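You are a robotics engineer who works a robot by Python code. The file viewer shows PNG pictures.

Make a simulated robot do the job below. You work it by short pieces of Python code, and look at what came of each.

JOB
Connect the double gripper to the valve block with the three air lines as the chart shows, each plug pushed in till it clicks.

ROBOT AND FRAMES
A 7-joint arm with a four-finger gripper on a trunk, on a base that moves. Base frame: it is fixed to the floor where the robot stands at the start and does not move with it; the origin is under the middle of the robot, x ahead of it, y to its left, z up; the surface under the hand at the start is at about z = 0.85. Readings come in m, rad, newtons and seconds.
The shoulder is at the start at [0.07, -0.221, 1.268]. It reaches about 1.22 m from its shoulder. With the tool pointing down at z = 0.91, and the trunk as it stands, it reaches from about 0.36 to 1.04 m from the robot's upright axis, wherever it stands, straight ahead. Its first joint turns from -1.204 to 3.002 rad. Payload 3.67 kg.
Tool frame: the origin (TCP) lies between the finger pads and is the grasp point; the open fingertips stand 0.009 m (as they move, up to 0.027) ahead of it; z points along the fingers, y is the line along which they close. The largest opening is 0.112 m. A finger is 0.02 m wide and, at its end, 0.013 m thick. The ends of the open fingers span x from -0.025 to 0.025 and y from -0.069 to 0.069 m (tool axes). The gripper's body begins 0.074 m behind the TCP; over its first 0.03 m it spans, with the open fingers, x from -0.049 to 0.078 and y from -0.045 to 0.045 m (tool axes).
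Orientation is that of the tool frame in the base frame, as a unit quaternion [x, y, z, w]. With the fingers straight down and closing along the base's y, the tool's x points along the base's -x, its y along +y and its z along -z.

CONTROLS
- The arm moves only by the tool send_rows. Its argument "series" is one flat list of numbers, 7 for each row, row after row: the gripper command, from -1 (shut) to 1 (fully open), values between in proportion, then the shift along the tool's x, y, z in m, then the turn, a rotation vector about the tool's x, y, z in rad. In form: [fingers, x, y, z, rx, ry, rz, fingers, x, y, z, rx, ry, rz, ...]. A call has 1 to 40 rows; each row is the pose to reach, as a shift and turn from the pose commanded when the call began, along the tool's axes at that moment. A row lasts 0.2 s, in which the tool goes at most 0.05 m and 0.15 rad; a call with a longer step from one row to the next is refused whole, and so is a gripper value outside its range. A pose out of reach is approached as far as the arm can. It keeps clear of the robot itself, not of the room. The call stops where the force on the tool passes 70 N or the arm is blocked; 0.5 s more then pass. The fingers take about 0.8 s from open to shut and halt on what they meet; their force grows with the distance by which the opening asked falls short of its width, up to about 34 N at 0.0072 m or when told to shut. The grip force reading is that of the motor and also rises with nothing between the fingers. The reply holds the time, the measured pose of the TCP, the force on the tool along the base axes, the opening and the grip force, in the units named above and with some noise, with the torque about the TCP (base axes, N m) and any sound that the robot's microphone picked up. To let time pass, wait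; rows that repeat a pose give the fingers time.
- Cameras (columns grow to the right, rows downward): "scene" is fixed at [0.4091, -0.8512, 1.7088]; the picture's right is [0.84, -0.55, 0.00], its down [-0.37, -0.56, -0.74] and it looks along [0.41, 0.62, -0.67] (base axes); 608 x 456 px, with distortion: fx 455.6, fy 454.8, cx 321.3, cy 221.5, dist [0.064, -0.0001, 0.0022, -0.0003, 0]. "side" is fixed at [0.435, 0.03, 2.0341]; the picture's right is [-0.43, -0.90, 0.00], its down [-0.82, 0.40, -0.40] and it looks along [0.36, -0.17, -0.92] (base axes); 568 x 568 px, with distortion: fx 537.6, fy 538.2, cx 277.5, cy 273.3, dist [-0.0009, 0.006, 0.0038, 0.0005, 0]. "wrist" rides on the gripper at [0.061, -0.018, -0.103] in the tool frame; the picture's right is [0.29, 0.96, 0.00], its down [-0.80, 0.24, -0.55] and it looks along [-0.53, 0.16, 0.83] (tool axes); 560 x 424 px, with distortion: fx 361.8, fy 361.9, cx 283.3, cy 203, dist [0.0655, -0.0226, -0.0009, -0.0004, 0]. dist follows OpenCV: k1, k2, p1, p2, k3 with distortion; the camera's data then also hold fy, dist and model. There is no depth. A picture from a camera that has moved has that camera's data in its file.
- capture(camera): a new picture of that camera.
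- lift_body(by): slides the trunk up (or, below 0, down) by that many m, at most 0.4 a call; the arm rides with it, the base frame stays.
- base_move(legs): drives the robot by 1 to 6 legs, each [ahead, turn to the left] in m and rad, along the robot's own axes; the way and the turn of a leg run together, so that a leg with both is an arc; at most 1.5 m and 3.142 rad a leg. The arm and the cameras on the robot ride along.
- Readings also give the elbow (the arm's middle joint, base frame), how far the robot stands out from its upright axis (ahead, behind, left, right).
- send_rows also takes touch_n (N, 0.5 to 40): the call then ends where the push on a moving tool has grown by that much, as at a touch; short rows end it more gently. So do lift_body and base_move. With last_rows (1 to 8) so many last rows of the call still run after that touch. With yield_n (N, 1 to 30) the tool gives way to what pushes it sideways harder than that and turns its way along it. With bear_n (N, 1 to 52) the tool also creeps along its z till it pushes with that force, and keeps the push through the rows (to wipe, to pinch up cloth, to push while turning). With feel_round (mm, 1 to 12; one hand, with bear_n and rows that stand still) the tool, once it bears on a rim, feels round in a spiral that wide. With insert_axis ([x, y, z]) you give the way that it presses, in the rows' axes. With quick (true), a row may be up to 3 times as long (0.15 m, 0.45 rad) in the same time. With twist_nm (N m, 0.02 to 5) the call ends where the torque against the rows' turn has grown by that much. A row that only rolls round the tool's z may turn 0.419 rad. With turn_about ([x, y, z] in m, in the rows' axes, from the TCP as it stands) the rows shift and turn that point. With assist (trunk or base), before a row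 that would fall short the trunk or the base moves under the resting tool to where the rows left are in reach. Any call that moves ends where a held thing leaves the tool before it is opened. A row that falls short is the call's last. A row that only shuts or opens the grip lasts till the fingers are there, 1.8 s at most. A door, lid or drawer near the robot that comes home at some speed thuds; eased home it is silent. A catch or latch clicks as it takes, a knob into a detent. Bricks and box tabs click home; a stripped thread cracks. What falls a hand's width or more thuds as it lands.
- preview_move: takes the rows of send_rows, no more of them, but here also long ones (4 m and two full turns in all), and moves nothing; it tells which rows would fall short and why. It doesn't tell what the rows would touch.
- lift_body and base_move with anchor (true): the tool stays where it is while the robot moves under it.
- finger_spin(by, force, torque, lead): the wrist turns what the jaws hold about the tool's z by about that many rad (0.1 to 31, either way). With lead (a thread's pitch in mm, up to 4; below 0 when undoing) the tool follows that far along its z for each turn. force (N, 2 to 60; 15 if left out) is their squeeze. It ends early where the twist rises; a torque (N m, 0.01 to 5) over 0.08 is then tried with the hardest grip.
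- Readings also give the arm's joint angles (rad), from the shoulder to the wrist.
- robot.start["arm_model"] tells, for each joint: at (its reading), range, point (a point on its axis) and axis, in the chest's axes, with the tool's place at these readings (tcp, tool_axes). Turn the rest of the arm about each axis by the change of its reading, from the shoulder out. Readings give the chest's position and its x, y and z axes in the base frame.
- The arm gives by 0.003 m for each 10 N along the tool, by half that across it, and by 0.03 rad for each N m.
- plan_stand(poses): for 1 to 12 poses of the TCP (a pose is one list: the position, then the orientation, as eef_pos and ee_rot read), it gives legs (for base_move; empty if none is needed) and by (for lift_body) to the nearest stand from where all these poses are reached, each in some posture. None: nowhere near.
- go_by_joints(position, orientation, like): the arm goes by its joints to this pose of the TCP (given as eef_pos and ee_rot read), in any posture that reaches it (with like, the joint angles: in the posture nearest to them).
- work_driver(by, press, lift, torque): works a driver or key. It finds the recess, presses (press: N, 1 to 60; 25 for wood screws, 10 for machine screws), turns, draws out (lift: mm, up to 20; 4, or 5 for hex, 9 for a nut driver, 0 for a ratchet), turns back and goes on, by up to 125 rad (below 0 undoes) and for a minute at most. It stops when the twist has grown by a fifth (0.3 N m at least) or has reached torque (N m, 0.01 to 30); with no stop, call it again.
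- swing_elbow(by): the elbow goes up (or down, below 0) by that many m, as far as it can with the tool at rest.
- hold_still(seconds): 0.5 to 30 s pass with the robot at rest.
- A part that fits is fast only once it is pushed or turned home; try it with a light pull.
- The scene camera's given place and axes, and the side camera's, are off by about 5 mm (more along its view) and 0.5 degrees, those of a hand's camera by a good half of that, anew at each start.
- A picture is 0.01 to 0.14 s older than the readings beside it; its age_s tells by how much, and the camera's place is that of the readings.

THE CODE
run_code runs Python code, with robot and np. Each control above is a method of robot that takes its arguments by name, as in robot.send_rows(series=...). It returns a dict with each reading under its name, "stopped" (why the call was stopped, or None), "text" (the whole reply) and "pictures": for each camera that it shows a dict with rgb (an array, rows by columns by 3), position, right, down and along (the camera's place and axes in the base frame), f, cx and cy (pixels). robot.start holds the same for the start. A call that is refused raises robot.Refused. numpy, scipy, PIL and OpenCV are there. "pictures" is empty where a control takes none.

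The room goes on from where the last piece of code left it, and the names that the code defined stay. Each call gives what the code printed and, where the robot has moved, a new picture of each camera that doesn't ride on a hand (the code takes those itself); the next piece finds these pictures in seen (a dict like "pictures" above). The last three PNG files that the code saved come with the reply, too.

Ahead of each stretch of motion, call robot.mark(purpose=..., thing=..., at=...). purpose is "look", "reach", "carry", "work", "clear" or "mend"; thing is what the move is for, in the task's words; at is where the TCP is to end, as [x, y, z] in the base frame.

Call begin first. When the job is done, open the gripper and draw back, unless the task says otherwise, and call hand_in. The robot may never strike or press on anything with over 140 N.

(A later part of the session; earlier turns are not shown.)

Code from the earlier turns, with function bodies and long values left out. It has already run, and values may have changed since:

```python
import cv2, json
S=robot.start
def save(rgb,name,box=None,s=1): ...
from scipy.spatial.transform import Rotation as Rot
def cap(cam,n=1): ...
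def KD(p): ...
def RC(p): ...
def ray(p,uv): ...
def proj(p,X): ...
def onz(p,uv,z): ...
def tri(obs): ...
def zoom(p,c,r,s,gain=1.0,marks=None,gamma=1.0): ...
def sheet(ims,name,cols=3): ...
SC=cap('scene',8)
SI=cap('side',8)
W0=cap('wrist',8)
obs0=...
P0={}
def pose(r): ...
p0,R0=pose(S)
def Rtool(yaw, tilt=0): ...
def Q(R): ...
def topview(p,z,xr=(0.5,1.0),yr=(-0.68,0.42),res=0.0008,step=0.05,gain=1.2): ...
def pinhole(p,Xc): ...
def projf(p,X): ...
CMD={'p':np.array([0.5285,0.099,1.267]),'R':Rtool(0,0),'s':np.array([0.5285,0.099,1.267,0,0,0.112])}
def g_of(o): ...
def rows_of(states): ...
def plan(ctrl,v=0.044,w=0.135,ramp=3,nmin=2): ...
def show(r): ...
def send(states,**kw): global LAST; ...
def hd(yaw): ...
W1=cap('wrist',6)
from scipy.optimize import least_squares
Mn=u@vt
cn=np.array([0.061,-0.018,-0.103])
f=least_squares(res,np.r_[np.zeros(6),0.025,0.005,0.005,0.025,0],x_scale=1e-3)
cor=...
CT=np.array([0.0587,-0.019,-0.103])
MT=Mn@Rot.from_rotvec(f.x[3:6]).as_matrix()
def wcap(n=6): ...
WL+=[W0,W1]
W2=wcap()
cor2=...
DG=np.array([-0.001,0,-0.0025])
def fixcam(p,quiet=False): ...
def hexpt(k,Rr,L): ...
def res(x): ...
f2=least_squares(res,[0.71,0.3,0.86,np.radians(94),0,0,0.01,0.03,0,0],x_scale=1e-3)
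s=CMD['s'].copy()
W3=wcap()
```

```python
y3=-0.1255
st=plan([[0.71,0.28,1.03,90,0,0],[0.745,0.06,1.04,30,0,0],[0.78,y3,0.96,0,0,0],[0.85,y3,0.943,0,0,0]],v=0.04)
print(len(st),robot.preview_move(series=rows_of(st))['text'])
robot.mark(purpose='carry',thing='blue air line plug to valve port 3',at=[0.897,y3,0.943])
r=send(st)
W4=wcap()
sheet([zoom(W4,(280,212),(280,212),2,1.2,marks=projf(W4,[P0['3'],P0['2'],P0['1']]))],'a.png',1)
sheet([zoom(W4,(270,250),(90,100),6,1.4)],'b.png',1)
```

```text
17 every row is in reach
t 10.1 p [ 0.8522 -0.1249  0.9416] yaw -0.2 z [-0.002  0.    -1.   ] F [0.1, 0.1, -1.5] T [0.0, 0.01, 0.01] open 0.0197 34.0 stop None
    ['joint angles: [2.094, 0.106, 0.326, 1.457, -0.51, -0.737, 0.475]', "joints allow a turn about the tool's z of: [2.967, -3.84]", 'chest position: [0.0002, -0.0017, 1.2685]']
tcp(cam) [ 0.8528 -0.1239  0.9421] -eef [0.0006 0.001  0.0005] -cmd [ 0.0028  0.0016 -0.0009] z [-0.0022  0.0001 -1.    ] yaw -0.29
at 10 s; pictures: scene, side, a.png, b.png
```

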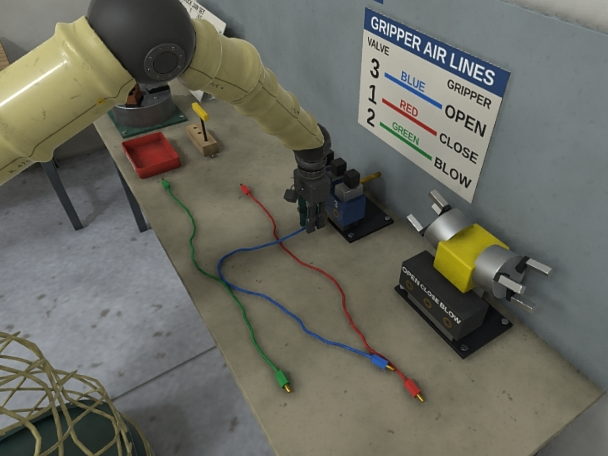

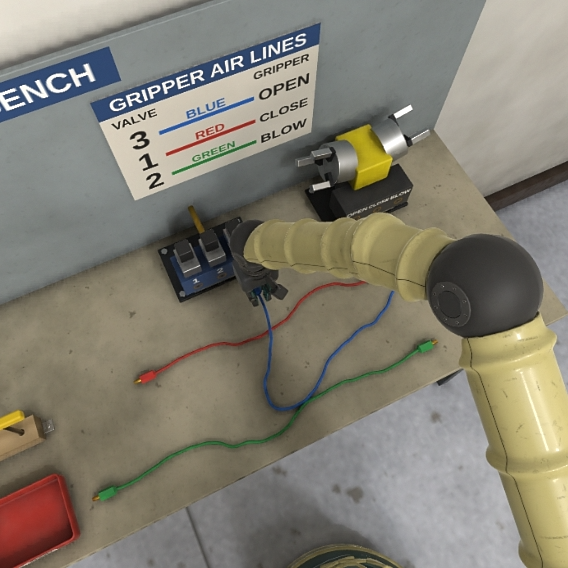

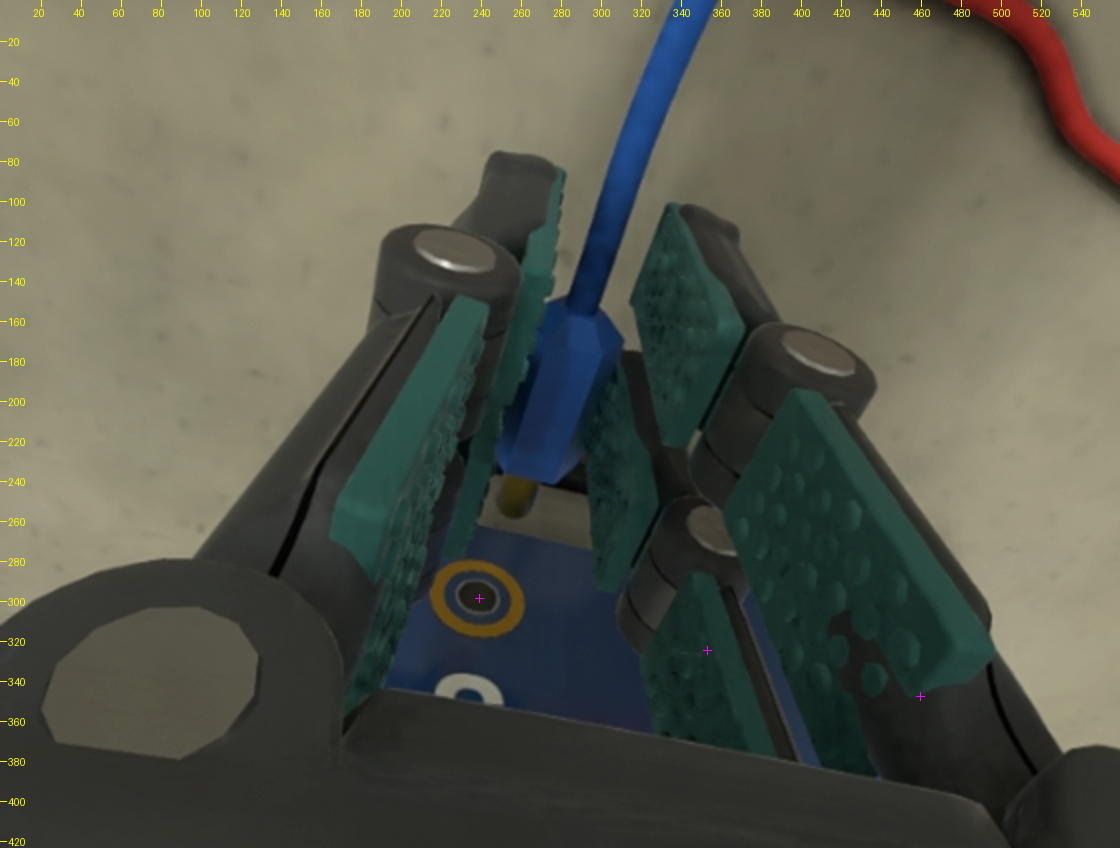

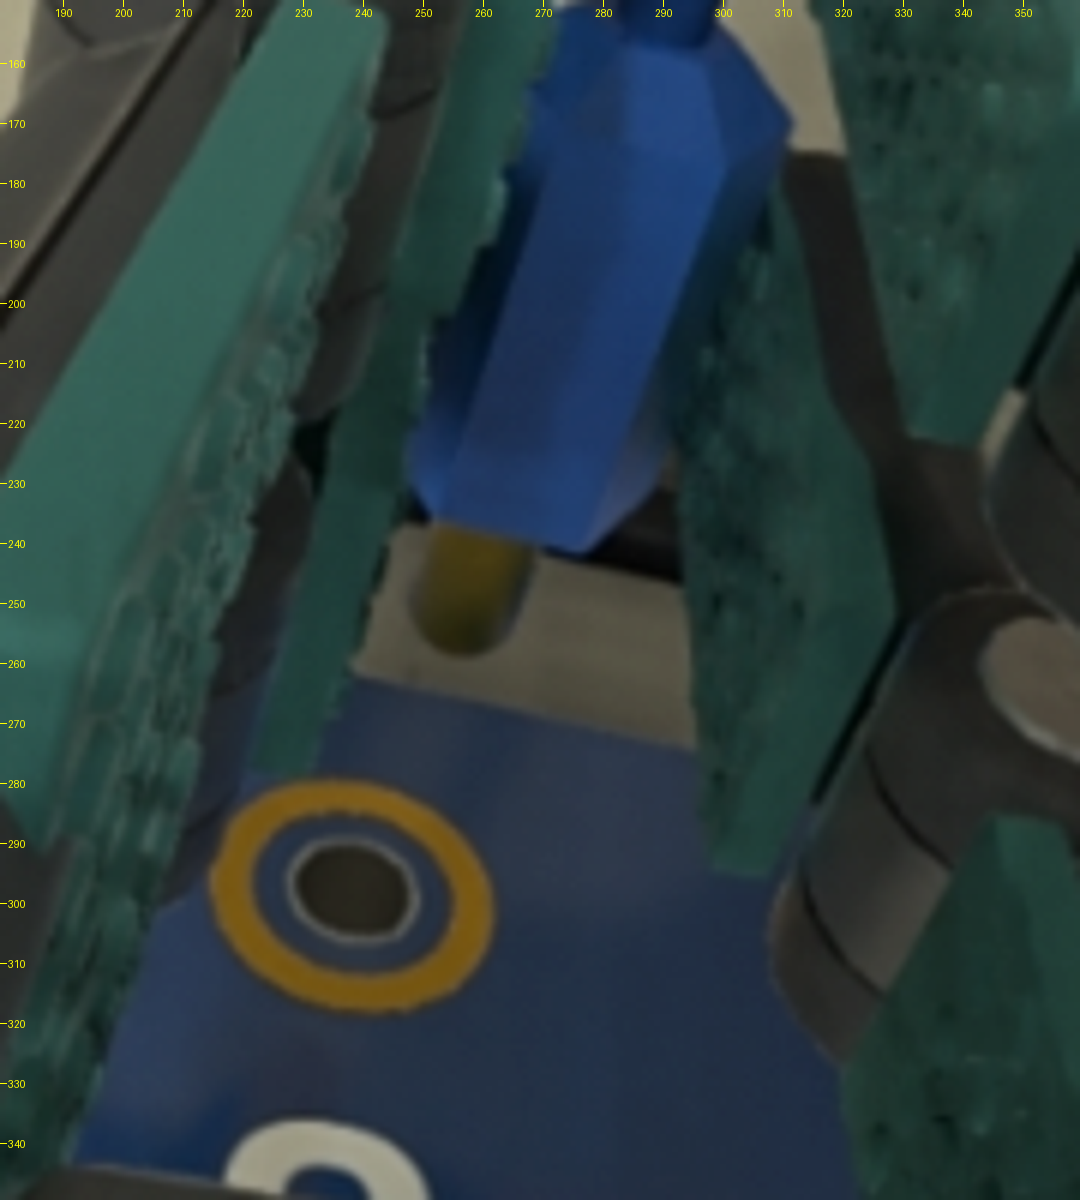

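```python
from scipy import ndimage as ndi
def rect(p,z,xr,yr,res):
    xs=np.arange(xr[1],xr[0],-res);ys=np.arange(yr[1],yr[0],-res)
    X,Y=np.meshgrid(xs,ys,indexing='ij')
    uv=projf(p,np.stack([X.ravel(),Y.ravel(),np.full(X.size,z)],1)).reshape(len(xs),len(ys),2).astype(np.float32)
    return cv2.remap(p['rgb'].astype(np.float32),uv[...,0],uv[...,1],cv2.INTER_CUBIC)
def specks(p,thr=0.02):
    xr=(0.53,1.06);yr=(-0.75,0.40);res=0.001
    im=rect(p,0.853,xr,yr,res);g=np.log(np.maximum(im.mean(2),1))
    ch=im/np.maximum(im.sum(2,keepdims=True),1)
    okk=(im[...,0]>im[...,2]*1.08)&(im[...,0]<im[...,2]*1.5)&(im.mean(2)>50)
    med=np.median(ch[okk],0);ok=(np.abs(ch-med).max(2)<0.02)&(im.mean(2)>50)
    ok=ndi.binary_erosion(ok,iterations=11)
    d=ndi.gaussian_filter(g,6)-ndi.gaussian_filter(g,2.5)
    mx=(d==ndi.maximum_filter(d,15))&(d>thr)&ok
    out=[]
    for i,j in zip(*np.nonzero(mx)):
        di=.5*(d[i-1,j]-d[i+1,j])/(d[i-1,j]-2*d[i,j]+d[i+1,j]);dj=.5*(d[i,j-1]-d[i,j+1])/(d[i,j-1]-2*d[i,j]+d[i,j+1])
        out.append([xr[1]-(i+di)*res,yr[1]-(j+dj)*res,0.853])
    return np.array(out).reshape(-1,3)
def ringfit(p,X0,free_r=True,rr=(0.011,0.0079)):
    c=projf(p,X0)[0];dist=np.linalg.norm(X0-p['position']);rad=int(0.017/dist*p['f'])+3
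    U,V=np.meshgrid(np.arange(int(c[0])-rad,int(c[0])+rad+1),np.arange(int(c[1])-rad,int(c[1])+rad+1))
    m=(U>=0)&(V>=0)&(U<p['rgb'].shape[1])&(V<p['rgb'].shape[0]);U=U[m];V=V[m]
    K,D=KD(p);n=cv2.undistortPoints(np.stack([U,V],1)[:,None].astype(float),K,D)[:,0]
    d=np.c_[n,np.ones(len(n))]@RC(p);P=p['position']+d*((X0[0]-p['position'][0])/d[:,:1])
    im=p['rgb'][V,U].astype(float);o=im[:,0]-im[:,2]
    px=dist/p['f'];c0=np.array(X0[1:])
    for it in range(2):
        rho=np.linalg.norm(P[:,1:]-c0,axis=1);sel=(rho<0.0135+px)&(rho>0.0058)
        def rs(x):
            rho=np.linalg.norm(P[sel,1:]-x[:2],axis=1);ro,ri=(x[2],x[3]) if free_r else rr
            w=.5*(np.tanh((ro-rho)/(px*x[6]))-np.tanh((ri-rho)/(px*x[6])))
            return x[4]+x[5]*w-o[sel]
        ff=least_squares(rs,[*c0,*rr,np.percentile(o[sel],20),np.ptp(o[sel])*.8,1.5],x_scale=[1e-3]*4+[10,10,1],loss='soft_l1',f_scale=6)
        c0=ff.x[:2]
    X=np.r_[X0[0],c0];return X,projf(p,X)[0],ff.x[2:4]
sp={n:specks(p) for n,p in(('SC',SC),('SI',SI),('W0',W0),('W4',W4))}
print({k:len(v) for k,v in sp.items()})
PIC={'SC':SC,'SI':SI,'W0':W0,'W1':W1,'W2':W2,'W4':W4}
tracks=[]
for X in sp['SI']:
    t=[('SI',projf(SI,X)[0])]
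    for n in('SC','W0','W4'):
        if len(sp[n])==0: continue
        d=np.linalg.norm(sp[n]-X,axis=1)
        if d.min()<0.009: t.append((n,projf(PIC[n],sp[n][d.argmin()])[0]))
    if len(t)>1: tracks.append((X,t))
print(len(tracks),sum(len(t)>2 for _,t in tracks))
PO=[]
for n,ks in(('SC','123OCB'),('SI','123OCB'),('W0','12'),('W4','3')):
    for k in ks:
        X0=P0[k]
        if n in('SC','SI'):
            o,d=ray(PIC[n],obs0[k][0 if n=='SC' else 1][1]);X0=o+d*(0.9265-o[0])/d[0]
        X,uv,rr=ringfit(PIC[n],X0,free_r=n[0]=='W');PO.append((n,k,uv));print(n,k,X,uv,rr*1000,rr.mean()*1000)
```

```text
{'SC': 75, 'SI': 88, 'W0': 27, 'W4': 4}
68 15
SC 1 [ 0.9265 -0.0149  0.9352] [311.7738 189.2785] [-797.2118 -590.3965] -693.8041571782193
SC 2 [ 0.9265 -0.0721  0.9339] [323.2683 200.7787] [-3898.5714  9459.8003] 2780.6144569762773
SC 3 [ 0.9265 -0.1292  0.9333] [335.4538 212.7303] [ 41133.8458 -22212.0367] 9460.904581266685
SC O [ 0.9265 -0.4131  0.9306] [408.8734 284.6684] [ 21.0633 -19.1902] 0.9365683633588852
SC C [ 0.9265 -0.4704  0.9297] [427.0457 302.6309] [ 38320.484  -85988.9327] -23834.2243393522
SC B [ 0.9265 -0.5279  0.9293] [446.8531 321.964 ] [-12.9436   4.577 ] -4.183276654585756
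SI 1 [ 0.9265 -0.0086  0.9234] [197.741  285.5276] [21.5244  8.0014] 14.76287759081927
SI 2 [ 0.9265 -0.0663  0.9226] [221.5021 275.382 ] [888.6609 414.1105] 651.3856840913878
SI 3 [ 0.9265 -0.1238  0.922 ] [244.738  265.4276] [11.   7.9] 9.450000005972255
SI O [ 0.9265 -0.4119  0.9182] [355.3943 218.2914] [10.2678  9.0037] 9.635735888977578
SI C [ 0.9265 -0.47    0.9175] [376.5667 209.2968] [1268.0135  710.5838] 989.2986575108109
SI B [ 0.9265 -0.5287  0.917 ] [397.6311 200.3048] [10.5622  7.7627] 9.162433964964258
W0 1 [ 0.9266 -0.0122  0.9267] [148.7412 261.2215] [11.9413  5.6841] 8.8127357437174
W0 2 [ 0.9262 -0.0701  0.9266] [111.4359 253.3479] [11.8416  5.8435] 8.842561525901804
W4 3 [ 0.9266 -0.1253  0.9271] [238.4606 297.943 ] [11.2289  8.0574] 9.643149713856642
at 10 s; pictures: none, as the robot has not moved
```

```python
PLUGOBS=[('W1',cor),('W2',cor2)]
def BA(verbose=True):
    wn=[n for n in PIC if n[0]=='W'];nt=len(tracks)
    x0=np.r_[np.zeros(15),0.853,0.9265,0.927,-0.0677,0.0577,0.9265,-0.468,0.0, 0.71,0.302,1.643,0.0099,0.03,np.zeros(6*len(wn)),np.array([X[:2] for X,_ in tracks]).ravel()]
    RCs={n:RC(p) for n,p in PIC.items()}
    def cams(x):
        C={}
        for i,n in enumerate(('SC','SI')):
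            C[n]=(PIC[n]['position']+x[6*i:6*i+3],RCs[n]@Rot.from_rotvec(x[6*i+3:6*i+6]).as_matrix())
        Rm=Rot.from_rotvec(x[12:15]).as_matrix()
        for i,n in enumerate(wn):
            e=x[28+6*i:34+6*i];C[n]=(PIC[n]['position']+e[:3],Rm@RCs[n]@Rot.from_rotvec(e[3:]).as_matrix())
        return C
    def ports(x):
        return {**{k:np.array([x[16],x[18]+(1-i)*x[19],x[17]]) for i,k in enumerate('123')},**{k:np.array([x[20],x[21]+(1-i)*x[19],x[17]+x[22]]) for i,k in enumerate('OCB')}}
    idx={n:([i for i,(_,t) in enumerate(tracks) for m,_ in t if m==n],np.array([uv for _,t in tracks for m,uv in t if m==n])) for n in PIC}
    def rs(x):
        C=cams(x);pr=lambda n,X:pinhole(PIC[n],(X-C[n][0])@C[n][1].T)
        T=np.c_[x[28+6*len(wn):].reshape(-1,2),np.full(nt,x[15])];e=[]
        for n,(ii,uv) in idx.items():
            if len(ii): e.append(((pr(n,T[ii])-uv)/(0.2 if n in('SC','SI') else 0.35 if n=='W0' else 0.8)).ravel())
        PP=ports(x)
        for n,k,uv in PO: e.append((pr(n,PP[k])-uv)/0.12)
        Rp=Rot.from_euler('z',x[25]).as_matrix()
        for n,c in PLUGOBS:
            X=np.r_[x[23:25],x[15]+x[26]*0.866]+np.array([hexpt(k,x[26],x[27]) for k in c])@Rp.T
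            e.append(((pr(n,X)-np.array(list(c.values())))/0.4).ravel())
        return np.concatenate(e)
    def tot(x):
        e=rs(x);e=np.sign(e)*np.sqrt(2*np.log1p(e*e/2))
        return np.r_[e,x[:12]/np.array(([0.005]*3+[0.008]*3)*2),x[12:15]/0.003,x[22]/0.001,x[28:28+6*len(wn)]/np.array(([0.0007]*3+[0.0015]*3)*len(wn))]
    F=least_squares(lambda x:np.r_[rs(x)*.3,tot(x)[len(rs(x)):]],x0,x_scale=1e-3,max_nfev=8)
    F=least_squares(tot,F.x,x_scale=1e-3,max_nfev=25)
    sd=np.sqrt(np.diag(np.linalg.inv(F.jac.T@F.jac)))
    if verbose:
        print('cam',F.x[:15]);print('table,vx,z,vy,sp,gx,gy,dz',F.x[15:23],sd[15:23]);print('plug',F.x[23:28]);print(dict(zip(wn,np.round(F.x[28:28+6*len(wn)].reshape(-1,6)*1000,1))));print('med res',np.median(np.abs(rs(F.x))))
    return F.x,cams(F.x),ports(F.x)
bx,BC,PORT=BA()
def withcam(p,c):
    q=dict(p);q['position']=c[0];q['right'],q['down'],q['along']=c[1];return q
Xc=BC['W4'][1]@(PORT['3']-BC['W4'][0]);print('port3 in tool',MT.T@Xc+CT)
print(ringfit(withcam(W4,BC['W4']),PORT['3']))
cor4={'rtl':(274.3,170.7),'rtr':(300.3,177.3),'rr':(312,170),'ftl':(252.5,236.2),'ftr':(276.5,241.6),'fr':(287.5,231.5)}
def heldfit(c):
    def rs(x):
        Rp=np.diag([-1.,1,-1])@Rot.from_euler('ZYX',x[3:6]).as_matrix()
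        return np.r_[np.concatenate([pinhole(W0,MT@(x[:3]+Rp@(hexpt(k,0.0099,0.03))-CT))-uv for k,uv in c.items()])/0.3,x[1]/0.0003,x[3]/0.01]
    F=least_squares(rs,[-0.015,0,0.015,0,0,0],x_scale=1e-3);print('held',F.x[:3],np.degrees(F.x[3:]),np.round(F.fun,1));return F.x
heldfit(cor4)
```

```text
cam [ 0.0021  0.0037 -0.0032  0.0011 -0.0019 -0.004   0.0003 -0.0021  0.0024  0.001  -0.0011 -0.0024 -0.0001 -0.0011  0.0029]
table,vx,z,vy,sp,gx,gy,dz [ 0.8552  0.9235  0.93   -0.0679  0.0574  0.9225 -0.4678 -0.    ] [0.0011 0.0011 0.001  0.0008 0.0002 0.0012 0.0011 0.0004]
plug [0.7106 0.302  1.6466 0.0098 0.0299]
{'W0': array([-0.2, -0.1,  0.1,  0.5, -0. , -0.6]), 'W1': array([-0.8, -0.3, -0.1,  0.3, -0.6, -0.3]), 'W2': array([ 0.8,  0.3,  0.1, -0.2,  0.3,  0.4]), 'W4': array([ 0.2,  0. , -0.1, -0. ,  0.2, -0.1])}
med res 0.19510800928273397
port3 in tool [-0.0706 -0.0014  0.0119]
(array([ 0.9235, -0.1253,  0.93  ]), array([238.462 , 297.9425]), array([0.011 , 0.0079]))
held [-0.0158  0.0001  0.0171] [-0.3213 -1.8812 -1.0977] [-0.9 -0.7  1.5  0.8 -1.2  0.2 -0.4 -0.2  0.3  0.1  0.6 -0.1  0.3 -0.6]
at 10 s; pictures: none, as the robot has not moved
```

```python
s=CMD['s'].copy();e=s.copy();e[:3]+=[0.021,-0.0016,0.0033];m=e.copy();m[0]=s[0]+0.008
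r=send(plan([m,e],v=0.015))
W5=wcap()
def toolcam(p):
    q=dict(p);q['position']=CT*[-1,1,-1];q['right'],q['down'],q['along']=MT@np.diag([-1.,1,-1]);return q   # frame: ahead, left, up from TCP
def portfit(p,X0):
    X=np.array(X0,float)
    for i in range(2):
        X,uv,rr=ringfit(p,X);X=p['position']+(X-p['position'])*0.00945/rr.mean()
    return X,uv,rr
X,uv,rr=portfit(W5,PORT['3']);print(X,uv,rr,W5['Rt'].T@(X-W5['tcp']))
print(onz(toolcam(W5),(256.6,249.8),-0.0153))
sheet([zoom(W5,(262,250),(60,70),8,1.8)],'b.png',1)
```

```text
t 11.4 p [ 0.8733 -0.1282  0.9459] yaw -0.2 z [-0.002  0.    -1.   ] F [-0.3, 0.2, 0.4] T [-0.03, -0.02, 0.02] open 0.0197 33.4 stop None
    ['joint angles: [2.072, 0.108, 0.335, 1.391, -0.501, -0.777, 0.449]', "joints allow a turn about the tool's z of: [3.142, -3.84]", 'chest position: [0.0002, -0.0017, 1.2685]']
tcp(cam) [ 0.8726 -0.1267  0.9456] -eef [-0.0007  0.0015 -0.0003] -cmd [ 0.0016  0.0004 -0.0007] z [-0.0022  0.0003 -1.    ] yaw -0.35
[ 0.9274 -0.1251  0.9243] [255.4235 261.0383] [0.0111 0.0078] [-0.0549  0.0019  0.0212]
[ 0.0431 -0.0003 -0.0153]
at 11 s; pictures: scene, side, b.png
```

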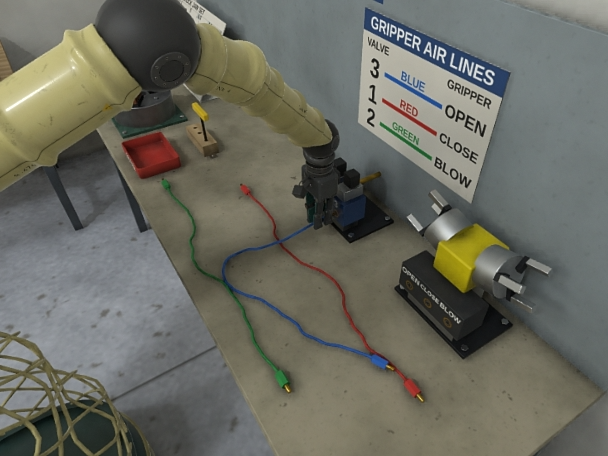

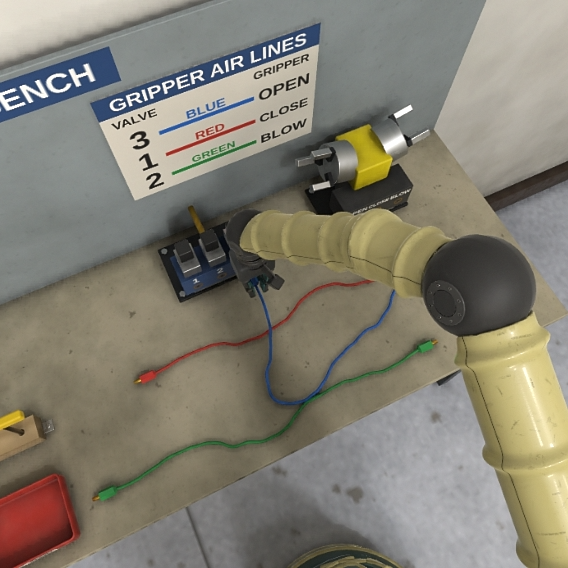

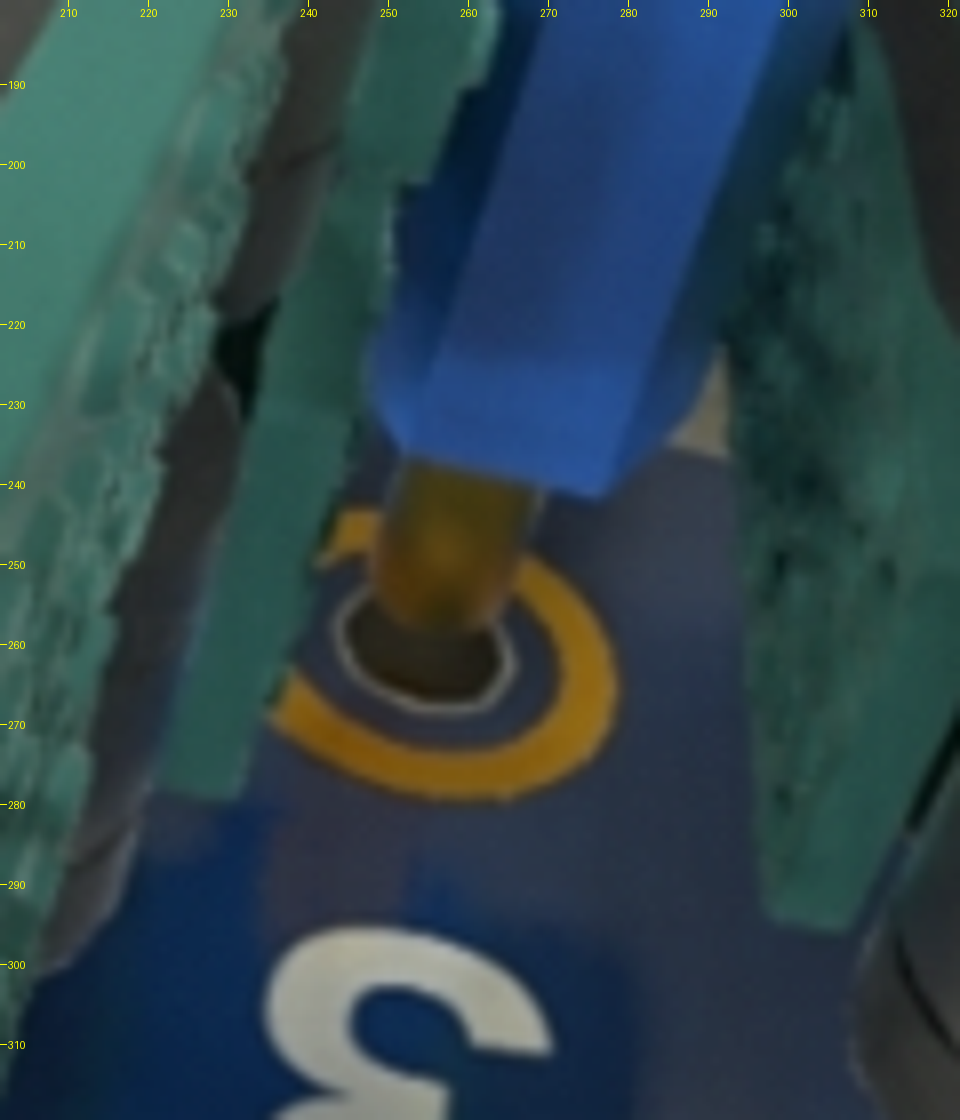

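```python
print(onz(toolcam(W5),(254.5,260.2),-0.0153))
s=CMD['s'].copy()
robot.mark(purpose='work',thing='push blue plug into valve port 3',at=[float(s[0]+0.021),float(s[1]),float(s[2])])
st=[s+np.r_[0.0015*i,0.0005,0,0,0,0] for i in range(1,15)]
r=send(st,touch_n=10)
W6=wcap()
sheet([zoom(W6,(272,225),(70,80),7,1.8)],'b.png',1)
```

```text
[ 0.0491  0.0004 -0.0153]
t 14.9 p [ 0.8886 -0.1255  0.9443] yaw -0.2 z [-0.01   -0.004  -0.9999] F [0.2, 0.3, -2.2] T [0.0, 0.06, -0.01] open 0.0197 33.6 stop stopped in row 14: the force on the tool changed by as much as was asked; the commanded pose now lies on the row's line, as far along as the tool got
    ['joint angles: [2.046, 0.099, 0.34, 1.33, -0.489, -0.819, 0.428]', "joints allow a turn about the tool's z of: [3.142, -3.665]", 'chest position: [0.0007, -0.0018, 1.2685]', "stopped in row 14: the force on the tool changed by as much as was asked; the commanded pose now lies on the row's line, as far along as the tool got"]
tcp(cam) [ 0.8892 -0.1251  0.9452] -eef [0.0006 0.0004 0.0009] -cmd [0.0006 0.0004 0.0009] z [-0.0104 -0.0052 -0.9999] yaw -0.36
at 15 s; pictures: scene, side, b.png
```

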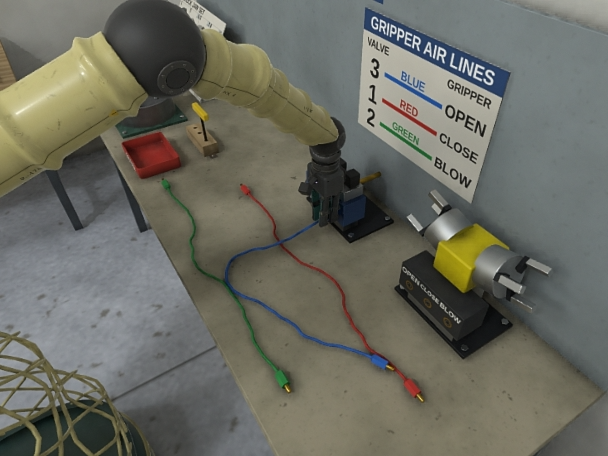

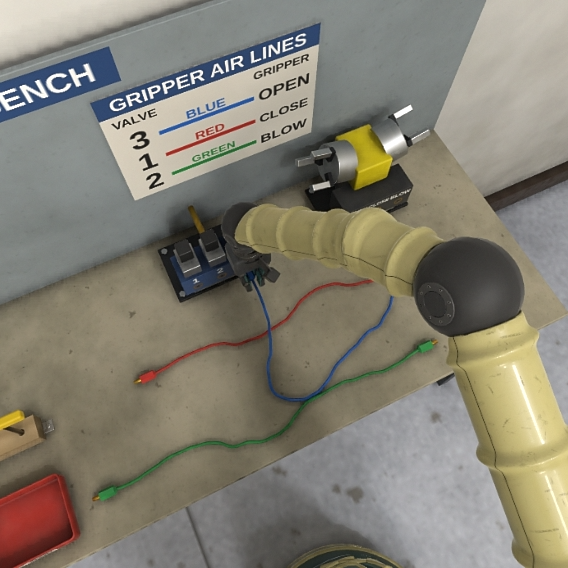

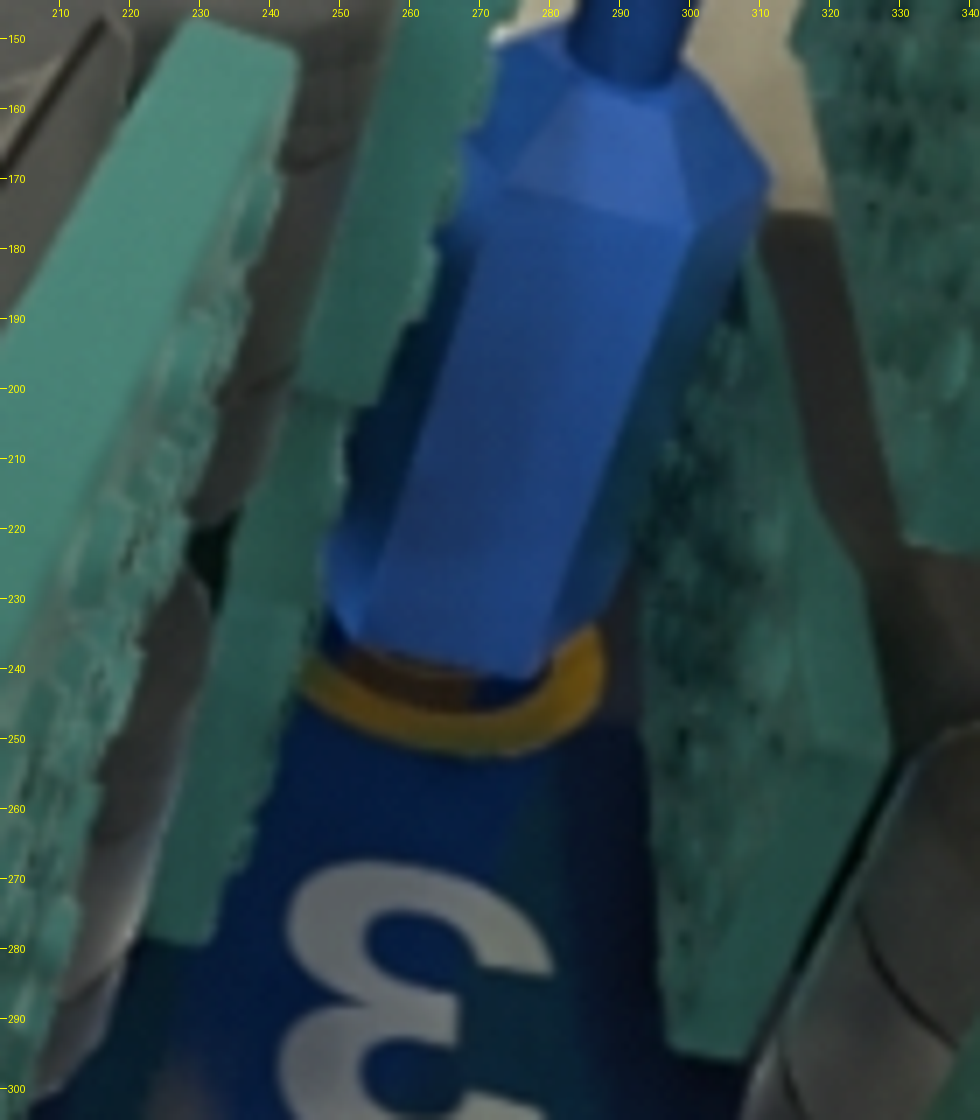

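```python
s=CMD['s'].copy()
st=[s+np.r_[0.0015*i,0,0,0,0,0] for i in range(1,10)]
r=send(st,touch_n=30)
W7=wcap()
sheet([zoom(W7,(272,225),(70,80),7,1.8)],'b.png',1)
```

```text
t 16.9 p [ 0.8947 -0.1259  0.9445] yaw -0.1 z [-0.014  -0.002  -0.9999] F [-23.0, 0.8, -1.5] T [0.03, 0.35, -0.02] open 0.0197 34.4 stop None
    ['joint angles: [2.032, 0.099, 0.344, 1.3, -0.482, -0.836, 0.417]', "joints allow a turn about the tool's z of: [3.142, -3.665]", 'chest position: [-0.0013, -0.0003, 1.2681]', 'heard: snap']
tcp(cam) [ 0.8941 -0.1262  0.9448] -eef [-0.0006 -0.0003  0.0003] -cmd [-0.008  -0.0007  0.0005] z [-0.0147 -0.0007 -0.9999] yaw -0.26
at 17 s; pictures: scene, side, b.png
```

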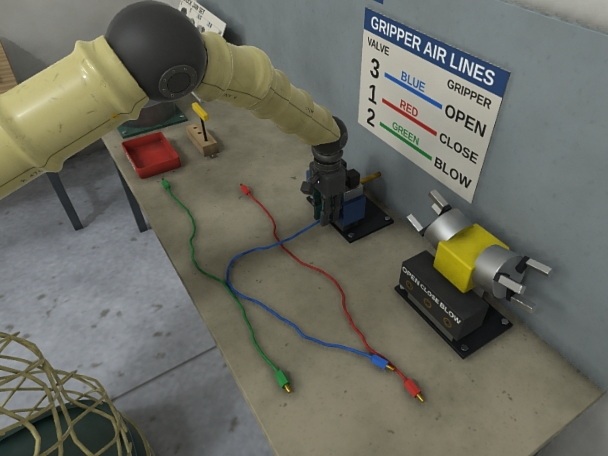

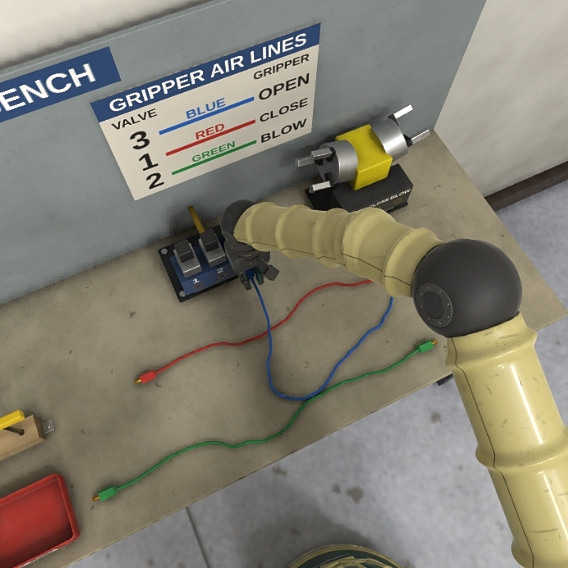

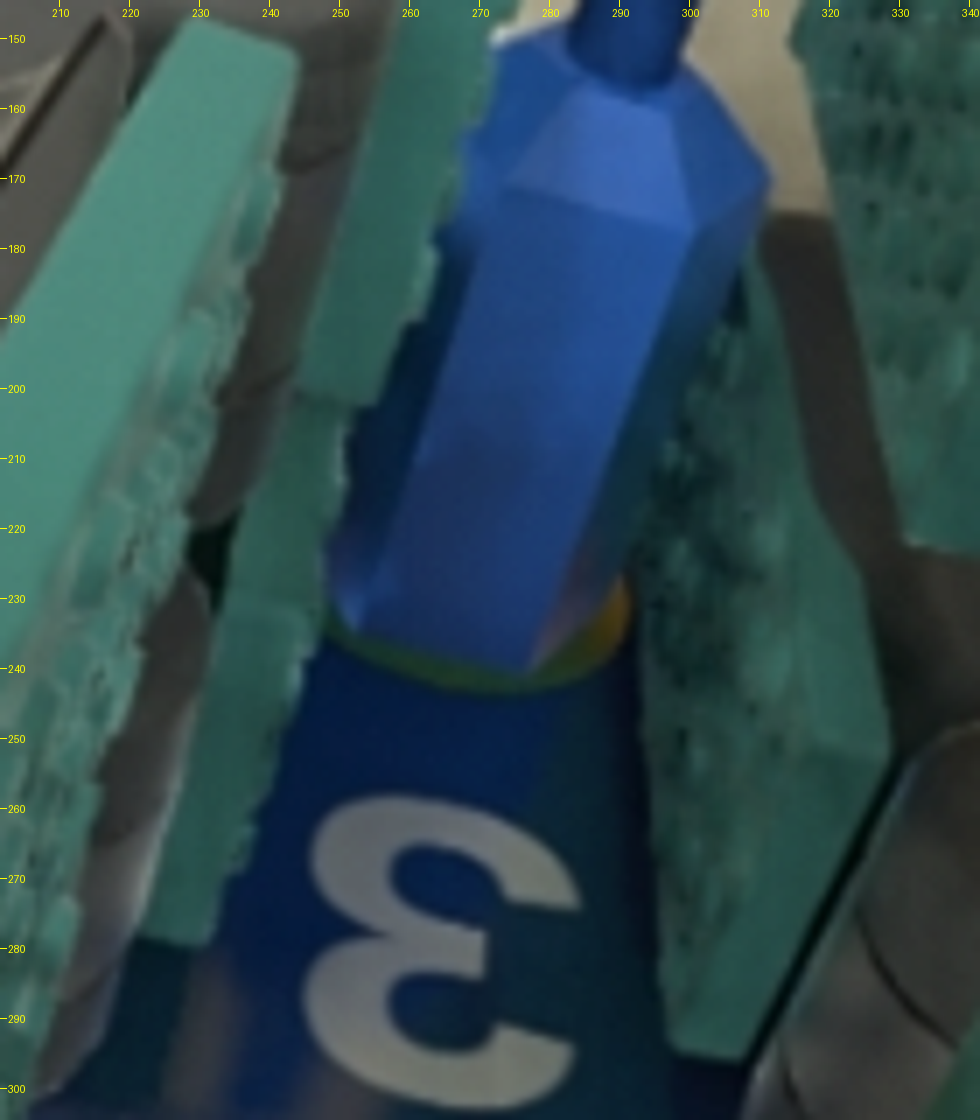

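```python
s=CMD['s'].copy()
robot.mark(purpose='work',thing='light pull on blue plug in valve port 3',at=[float(s[0]-0.0105),float(s[1]),float(s[2])])
st=[s+np.r_[d,0,0,0,0,0] for d in(-0.004,-0.008,-0.0105)]
r=send(st)
W8=wcap()
SC1=cap('scene',8);SI1=cap('side',8)
sheet([zoom(W8,(272,225),(70,80),5,1.8),zoom(SC1,(392,372),(45,45),9,1.3)],'b.png',2)
sheet([topview(SI1,0.86),topview(SC1,0.86)],'a.png',1)
```

```text
t 17.6 p [ 0.8944 -0.1259  0.944 ] yaw -0.1 z [ 0.  0. -1.] F [6.2, 0.7, -4.8] T [-0.04, 0.12, -0.02] open 0.0197 33.7 stop None
    ['joint angles: [2.044, 0.098, 0.337, 1.323, -0.485, -0.812, 0.424]', "joints allow a turn about the tool's z of: [3.142, -3.665]", 'chest position: [0.0021, -0.0005, 1.2692]']
tcp(cam) [ 0.8943 -0.126   0.9436] -eef [-0.0001 -0.0001 -0.0004] -cmd [ 0.0027 -0.0005 -0.0007] z [-0.0025 -0.0006 -1.    ] yaw -0.30
at 18 s; pictures: scene, side, b.png, a.png
```

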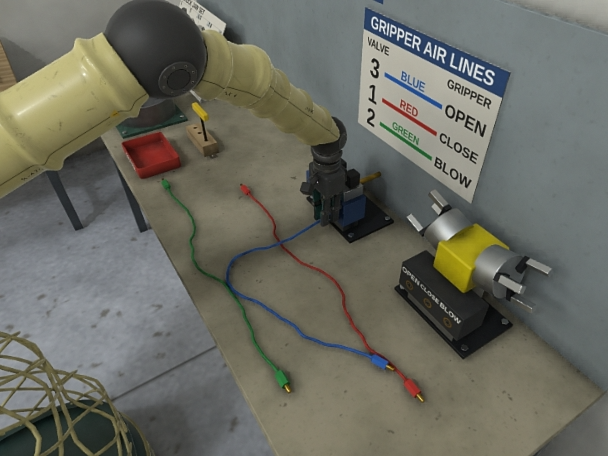

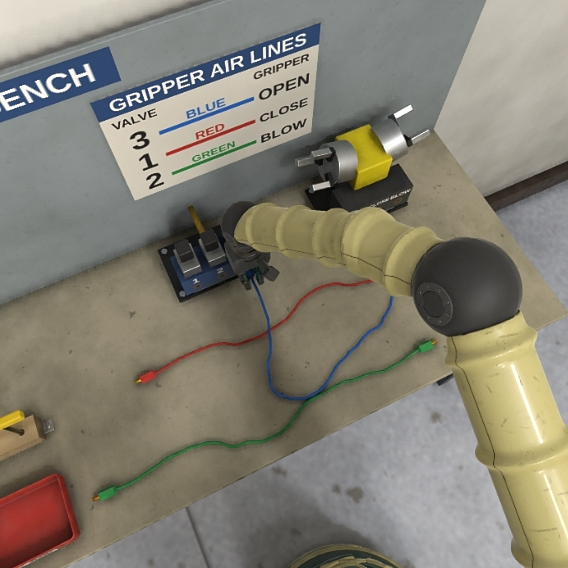

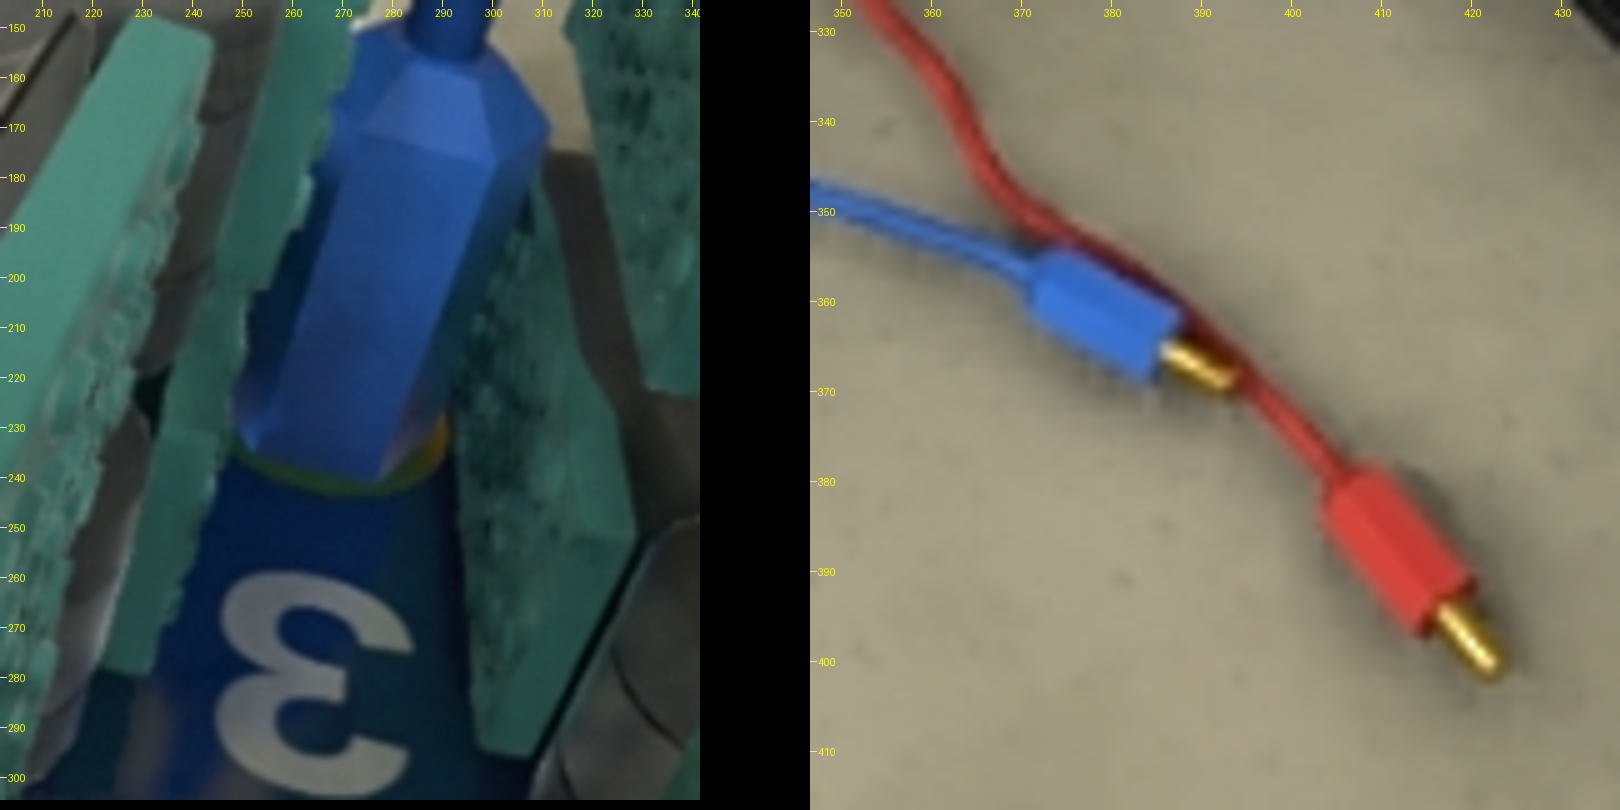

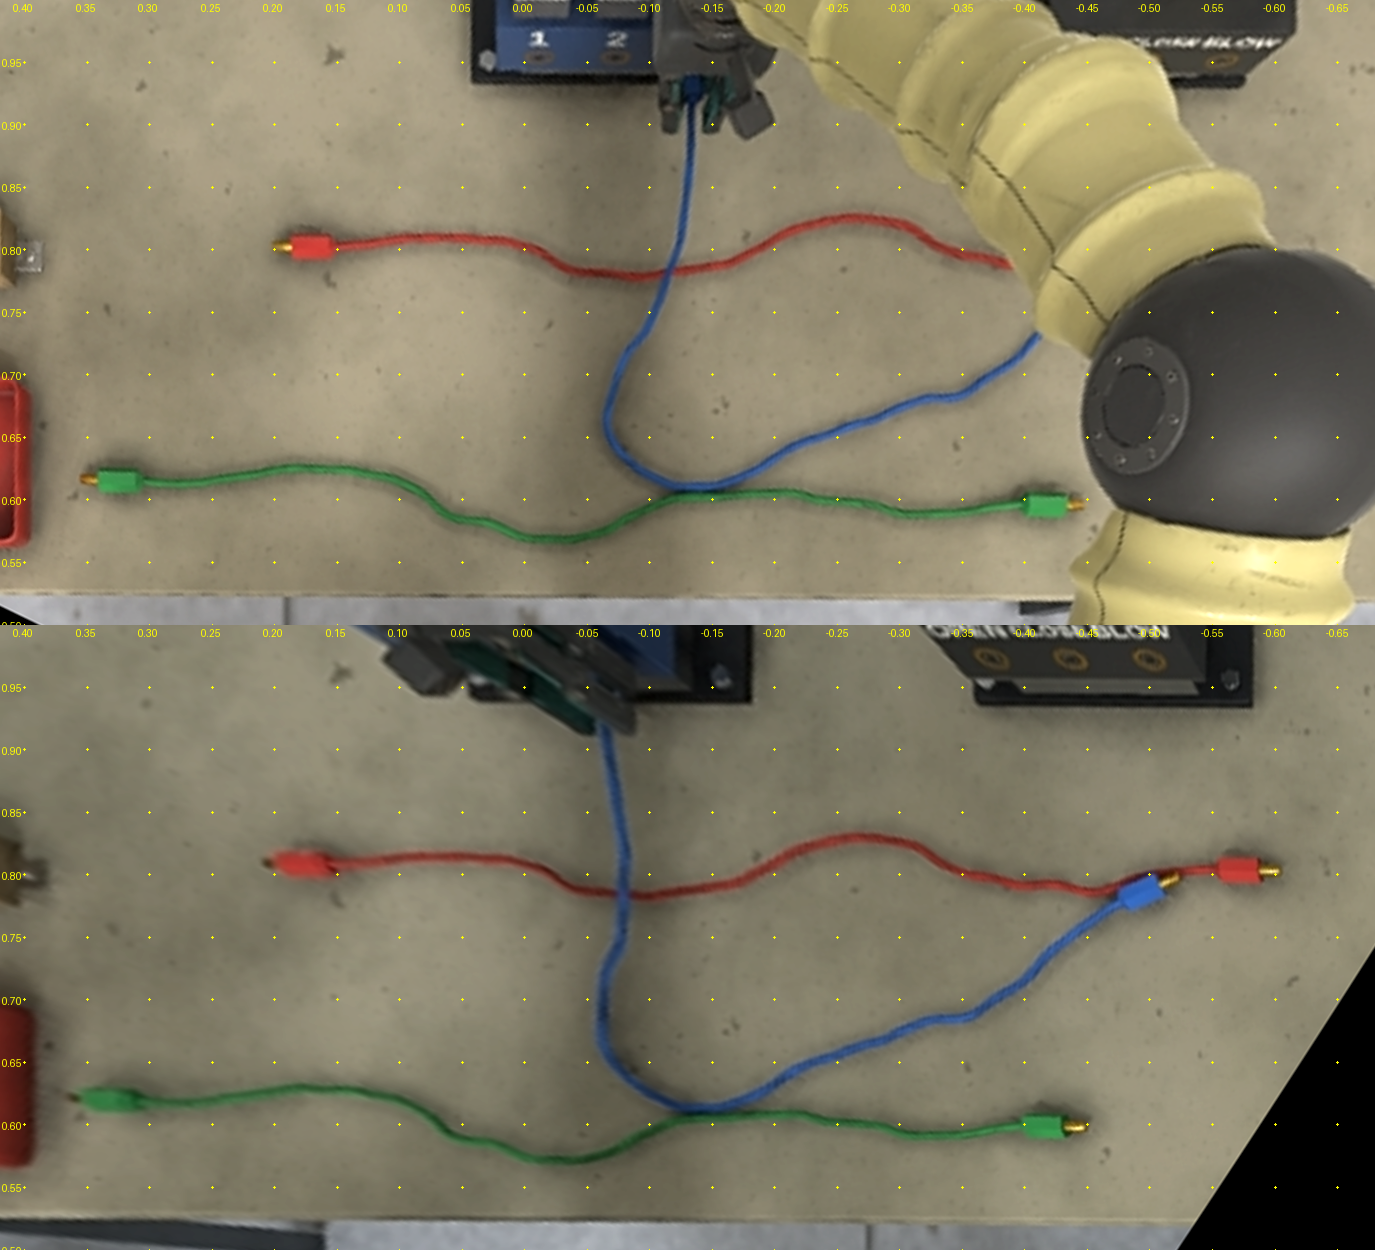

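```python
def fx(p,n): return withcam(p,BC[n])
ZP=0.8637
q=fx(SC1,'SC');c=onz(q,(379.3,361.3),ZP);d=onz(q,(394,369.3),ZP)-onz(q,(370.5,356.5),ZP);yaw=np.degrees(np.arctan2(d[1],d[0]));print(c,yaw)
G=c-0.015*hd(yaw);G[2]=0.879
def release(thing,o=0.038):
    s=CMD['s'].copy()
    robot.mark(purpose='clear',thing=thing,at=[float(s[0]-0.005),float(s[1]),float(s[2]+0.03)])
    s[0]+=0.001;s[5]=o
    return send([s,s])
release('blue plug in valve port 3')
s=CMD['s'].copy()
st=plan([[0.875,s[1],1.04,0,0,0.038],[0.80,-0.22,1.03,-25,0,0.038],[G[0],G[1],1.02,yaw,0,0.038],[G[0],G[1],0.925,yaw,0,0.038]])
print(len(st),robot.preview_move(series=rows_of(st))['text']);print(st[:4])
robot.mark(purpose='reach',thing='blue air line, plug for OPEN',at=[float(v) for v in G])
r=send(st)
W9=wcap()
sheet([zoom(W9,(280,212),(280,212),2,1.2,marks=projf(W9,[c]))],'a.png',1)
sheet([zoom(W9,(285,150),(90,90),6,1.4)],'b.png',1)
```

```text
[ 0.782  -0.4926  0.8637] -65.27769017175774
t 19.2 p [ 0.8921 -0.1265  0.9461] yaw -0.1 z [ 0.002 -0.    -1.   ] F [-1.1, -0.7, 0.7] T [-0.02, -0.02, 0.0] open 0.038 0.1 stop None
    ['joint angles: [2.047, 0.099, 0.337, 1.326, -0.485, -0.81, 0.426]', "joints allow a turn about the tool's z of: [3.142, -3.665]", 'chest position: [-0.0001, -0.0003, 1.2679]']
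13 every row is in reach
[[  0.8904  -0.1259   0.9542  -0.1095   0.       0.038 ]
 [  0.8825  -0.1315   0.9768  -1.4701   0.       0.038 ]
 [  0.8647  -0.1548   1.0019  -6.753    0.       0.038 ]
 [  0.8459  -0.1912   1.0144 -14.341    0.       0.038 ]]
t 22.8 p [ 0.7755 -0.4799  0.9285] yaw -65.3 z [-0.0028 -0.0006 -1.    ] F [1.1, -0.1, 0.5] T [0.01, 0.02, 0.03] open 0.038 0.1 stop None
    ['joint angles: [2.204, 0.386, -0.098, 1.567, -0.253, -0.609, 0.976]', "joints allow a turn about the tool's z of: [2.967, -4.538]", 'chest position: [-0.0001, -0.0008, 1.2684]']
tcp(cam) [ 0.7759 -0.4793  0.9282] -eef [ 0.0004  0.0006 -0.0003] -cmd [ 0.0002 -0.0002  0.0032] z [-0.0046 -0.0001 -1.    ] yaw -65.24
at 23 s; pictures: scene, side, a.png, b.png
```

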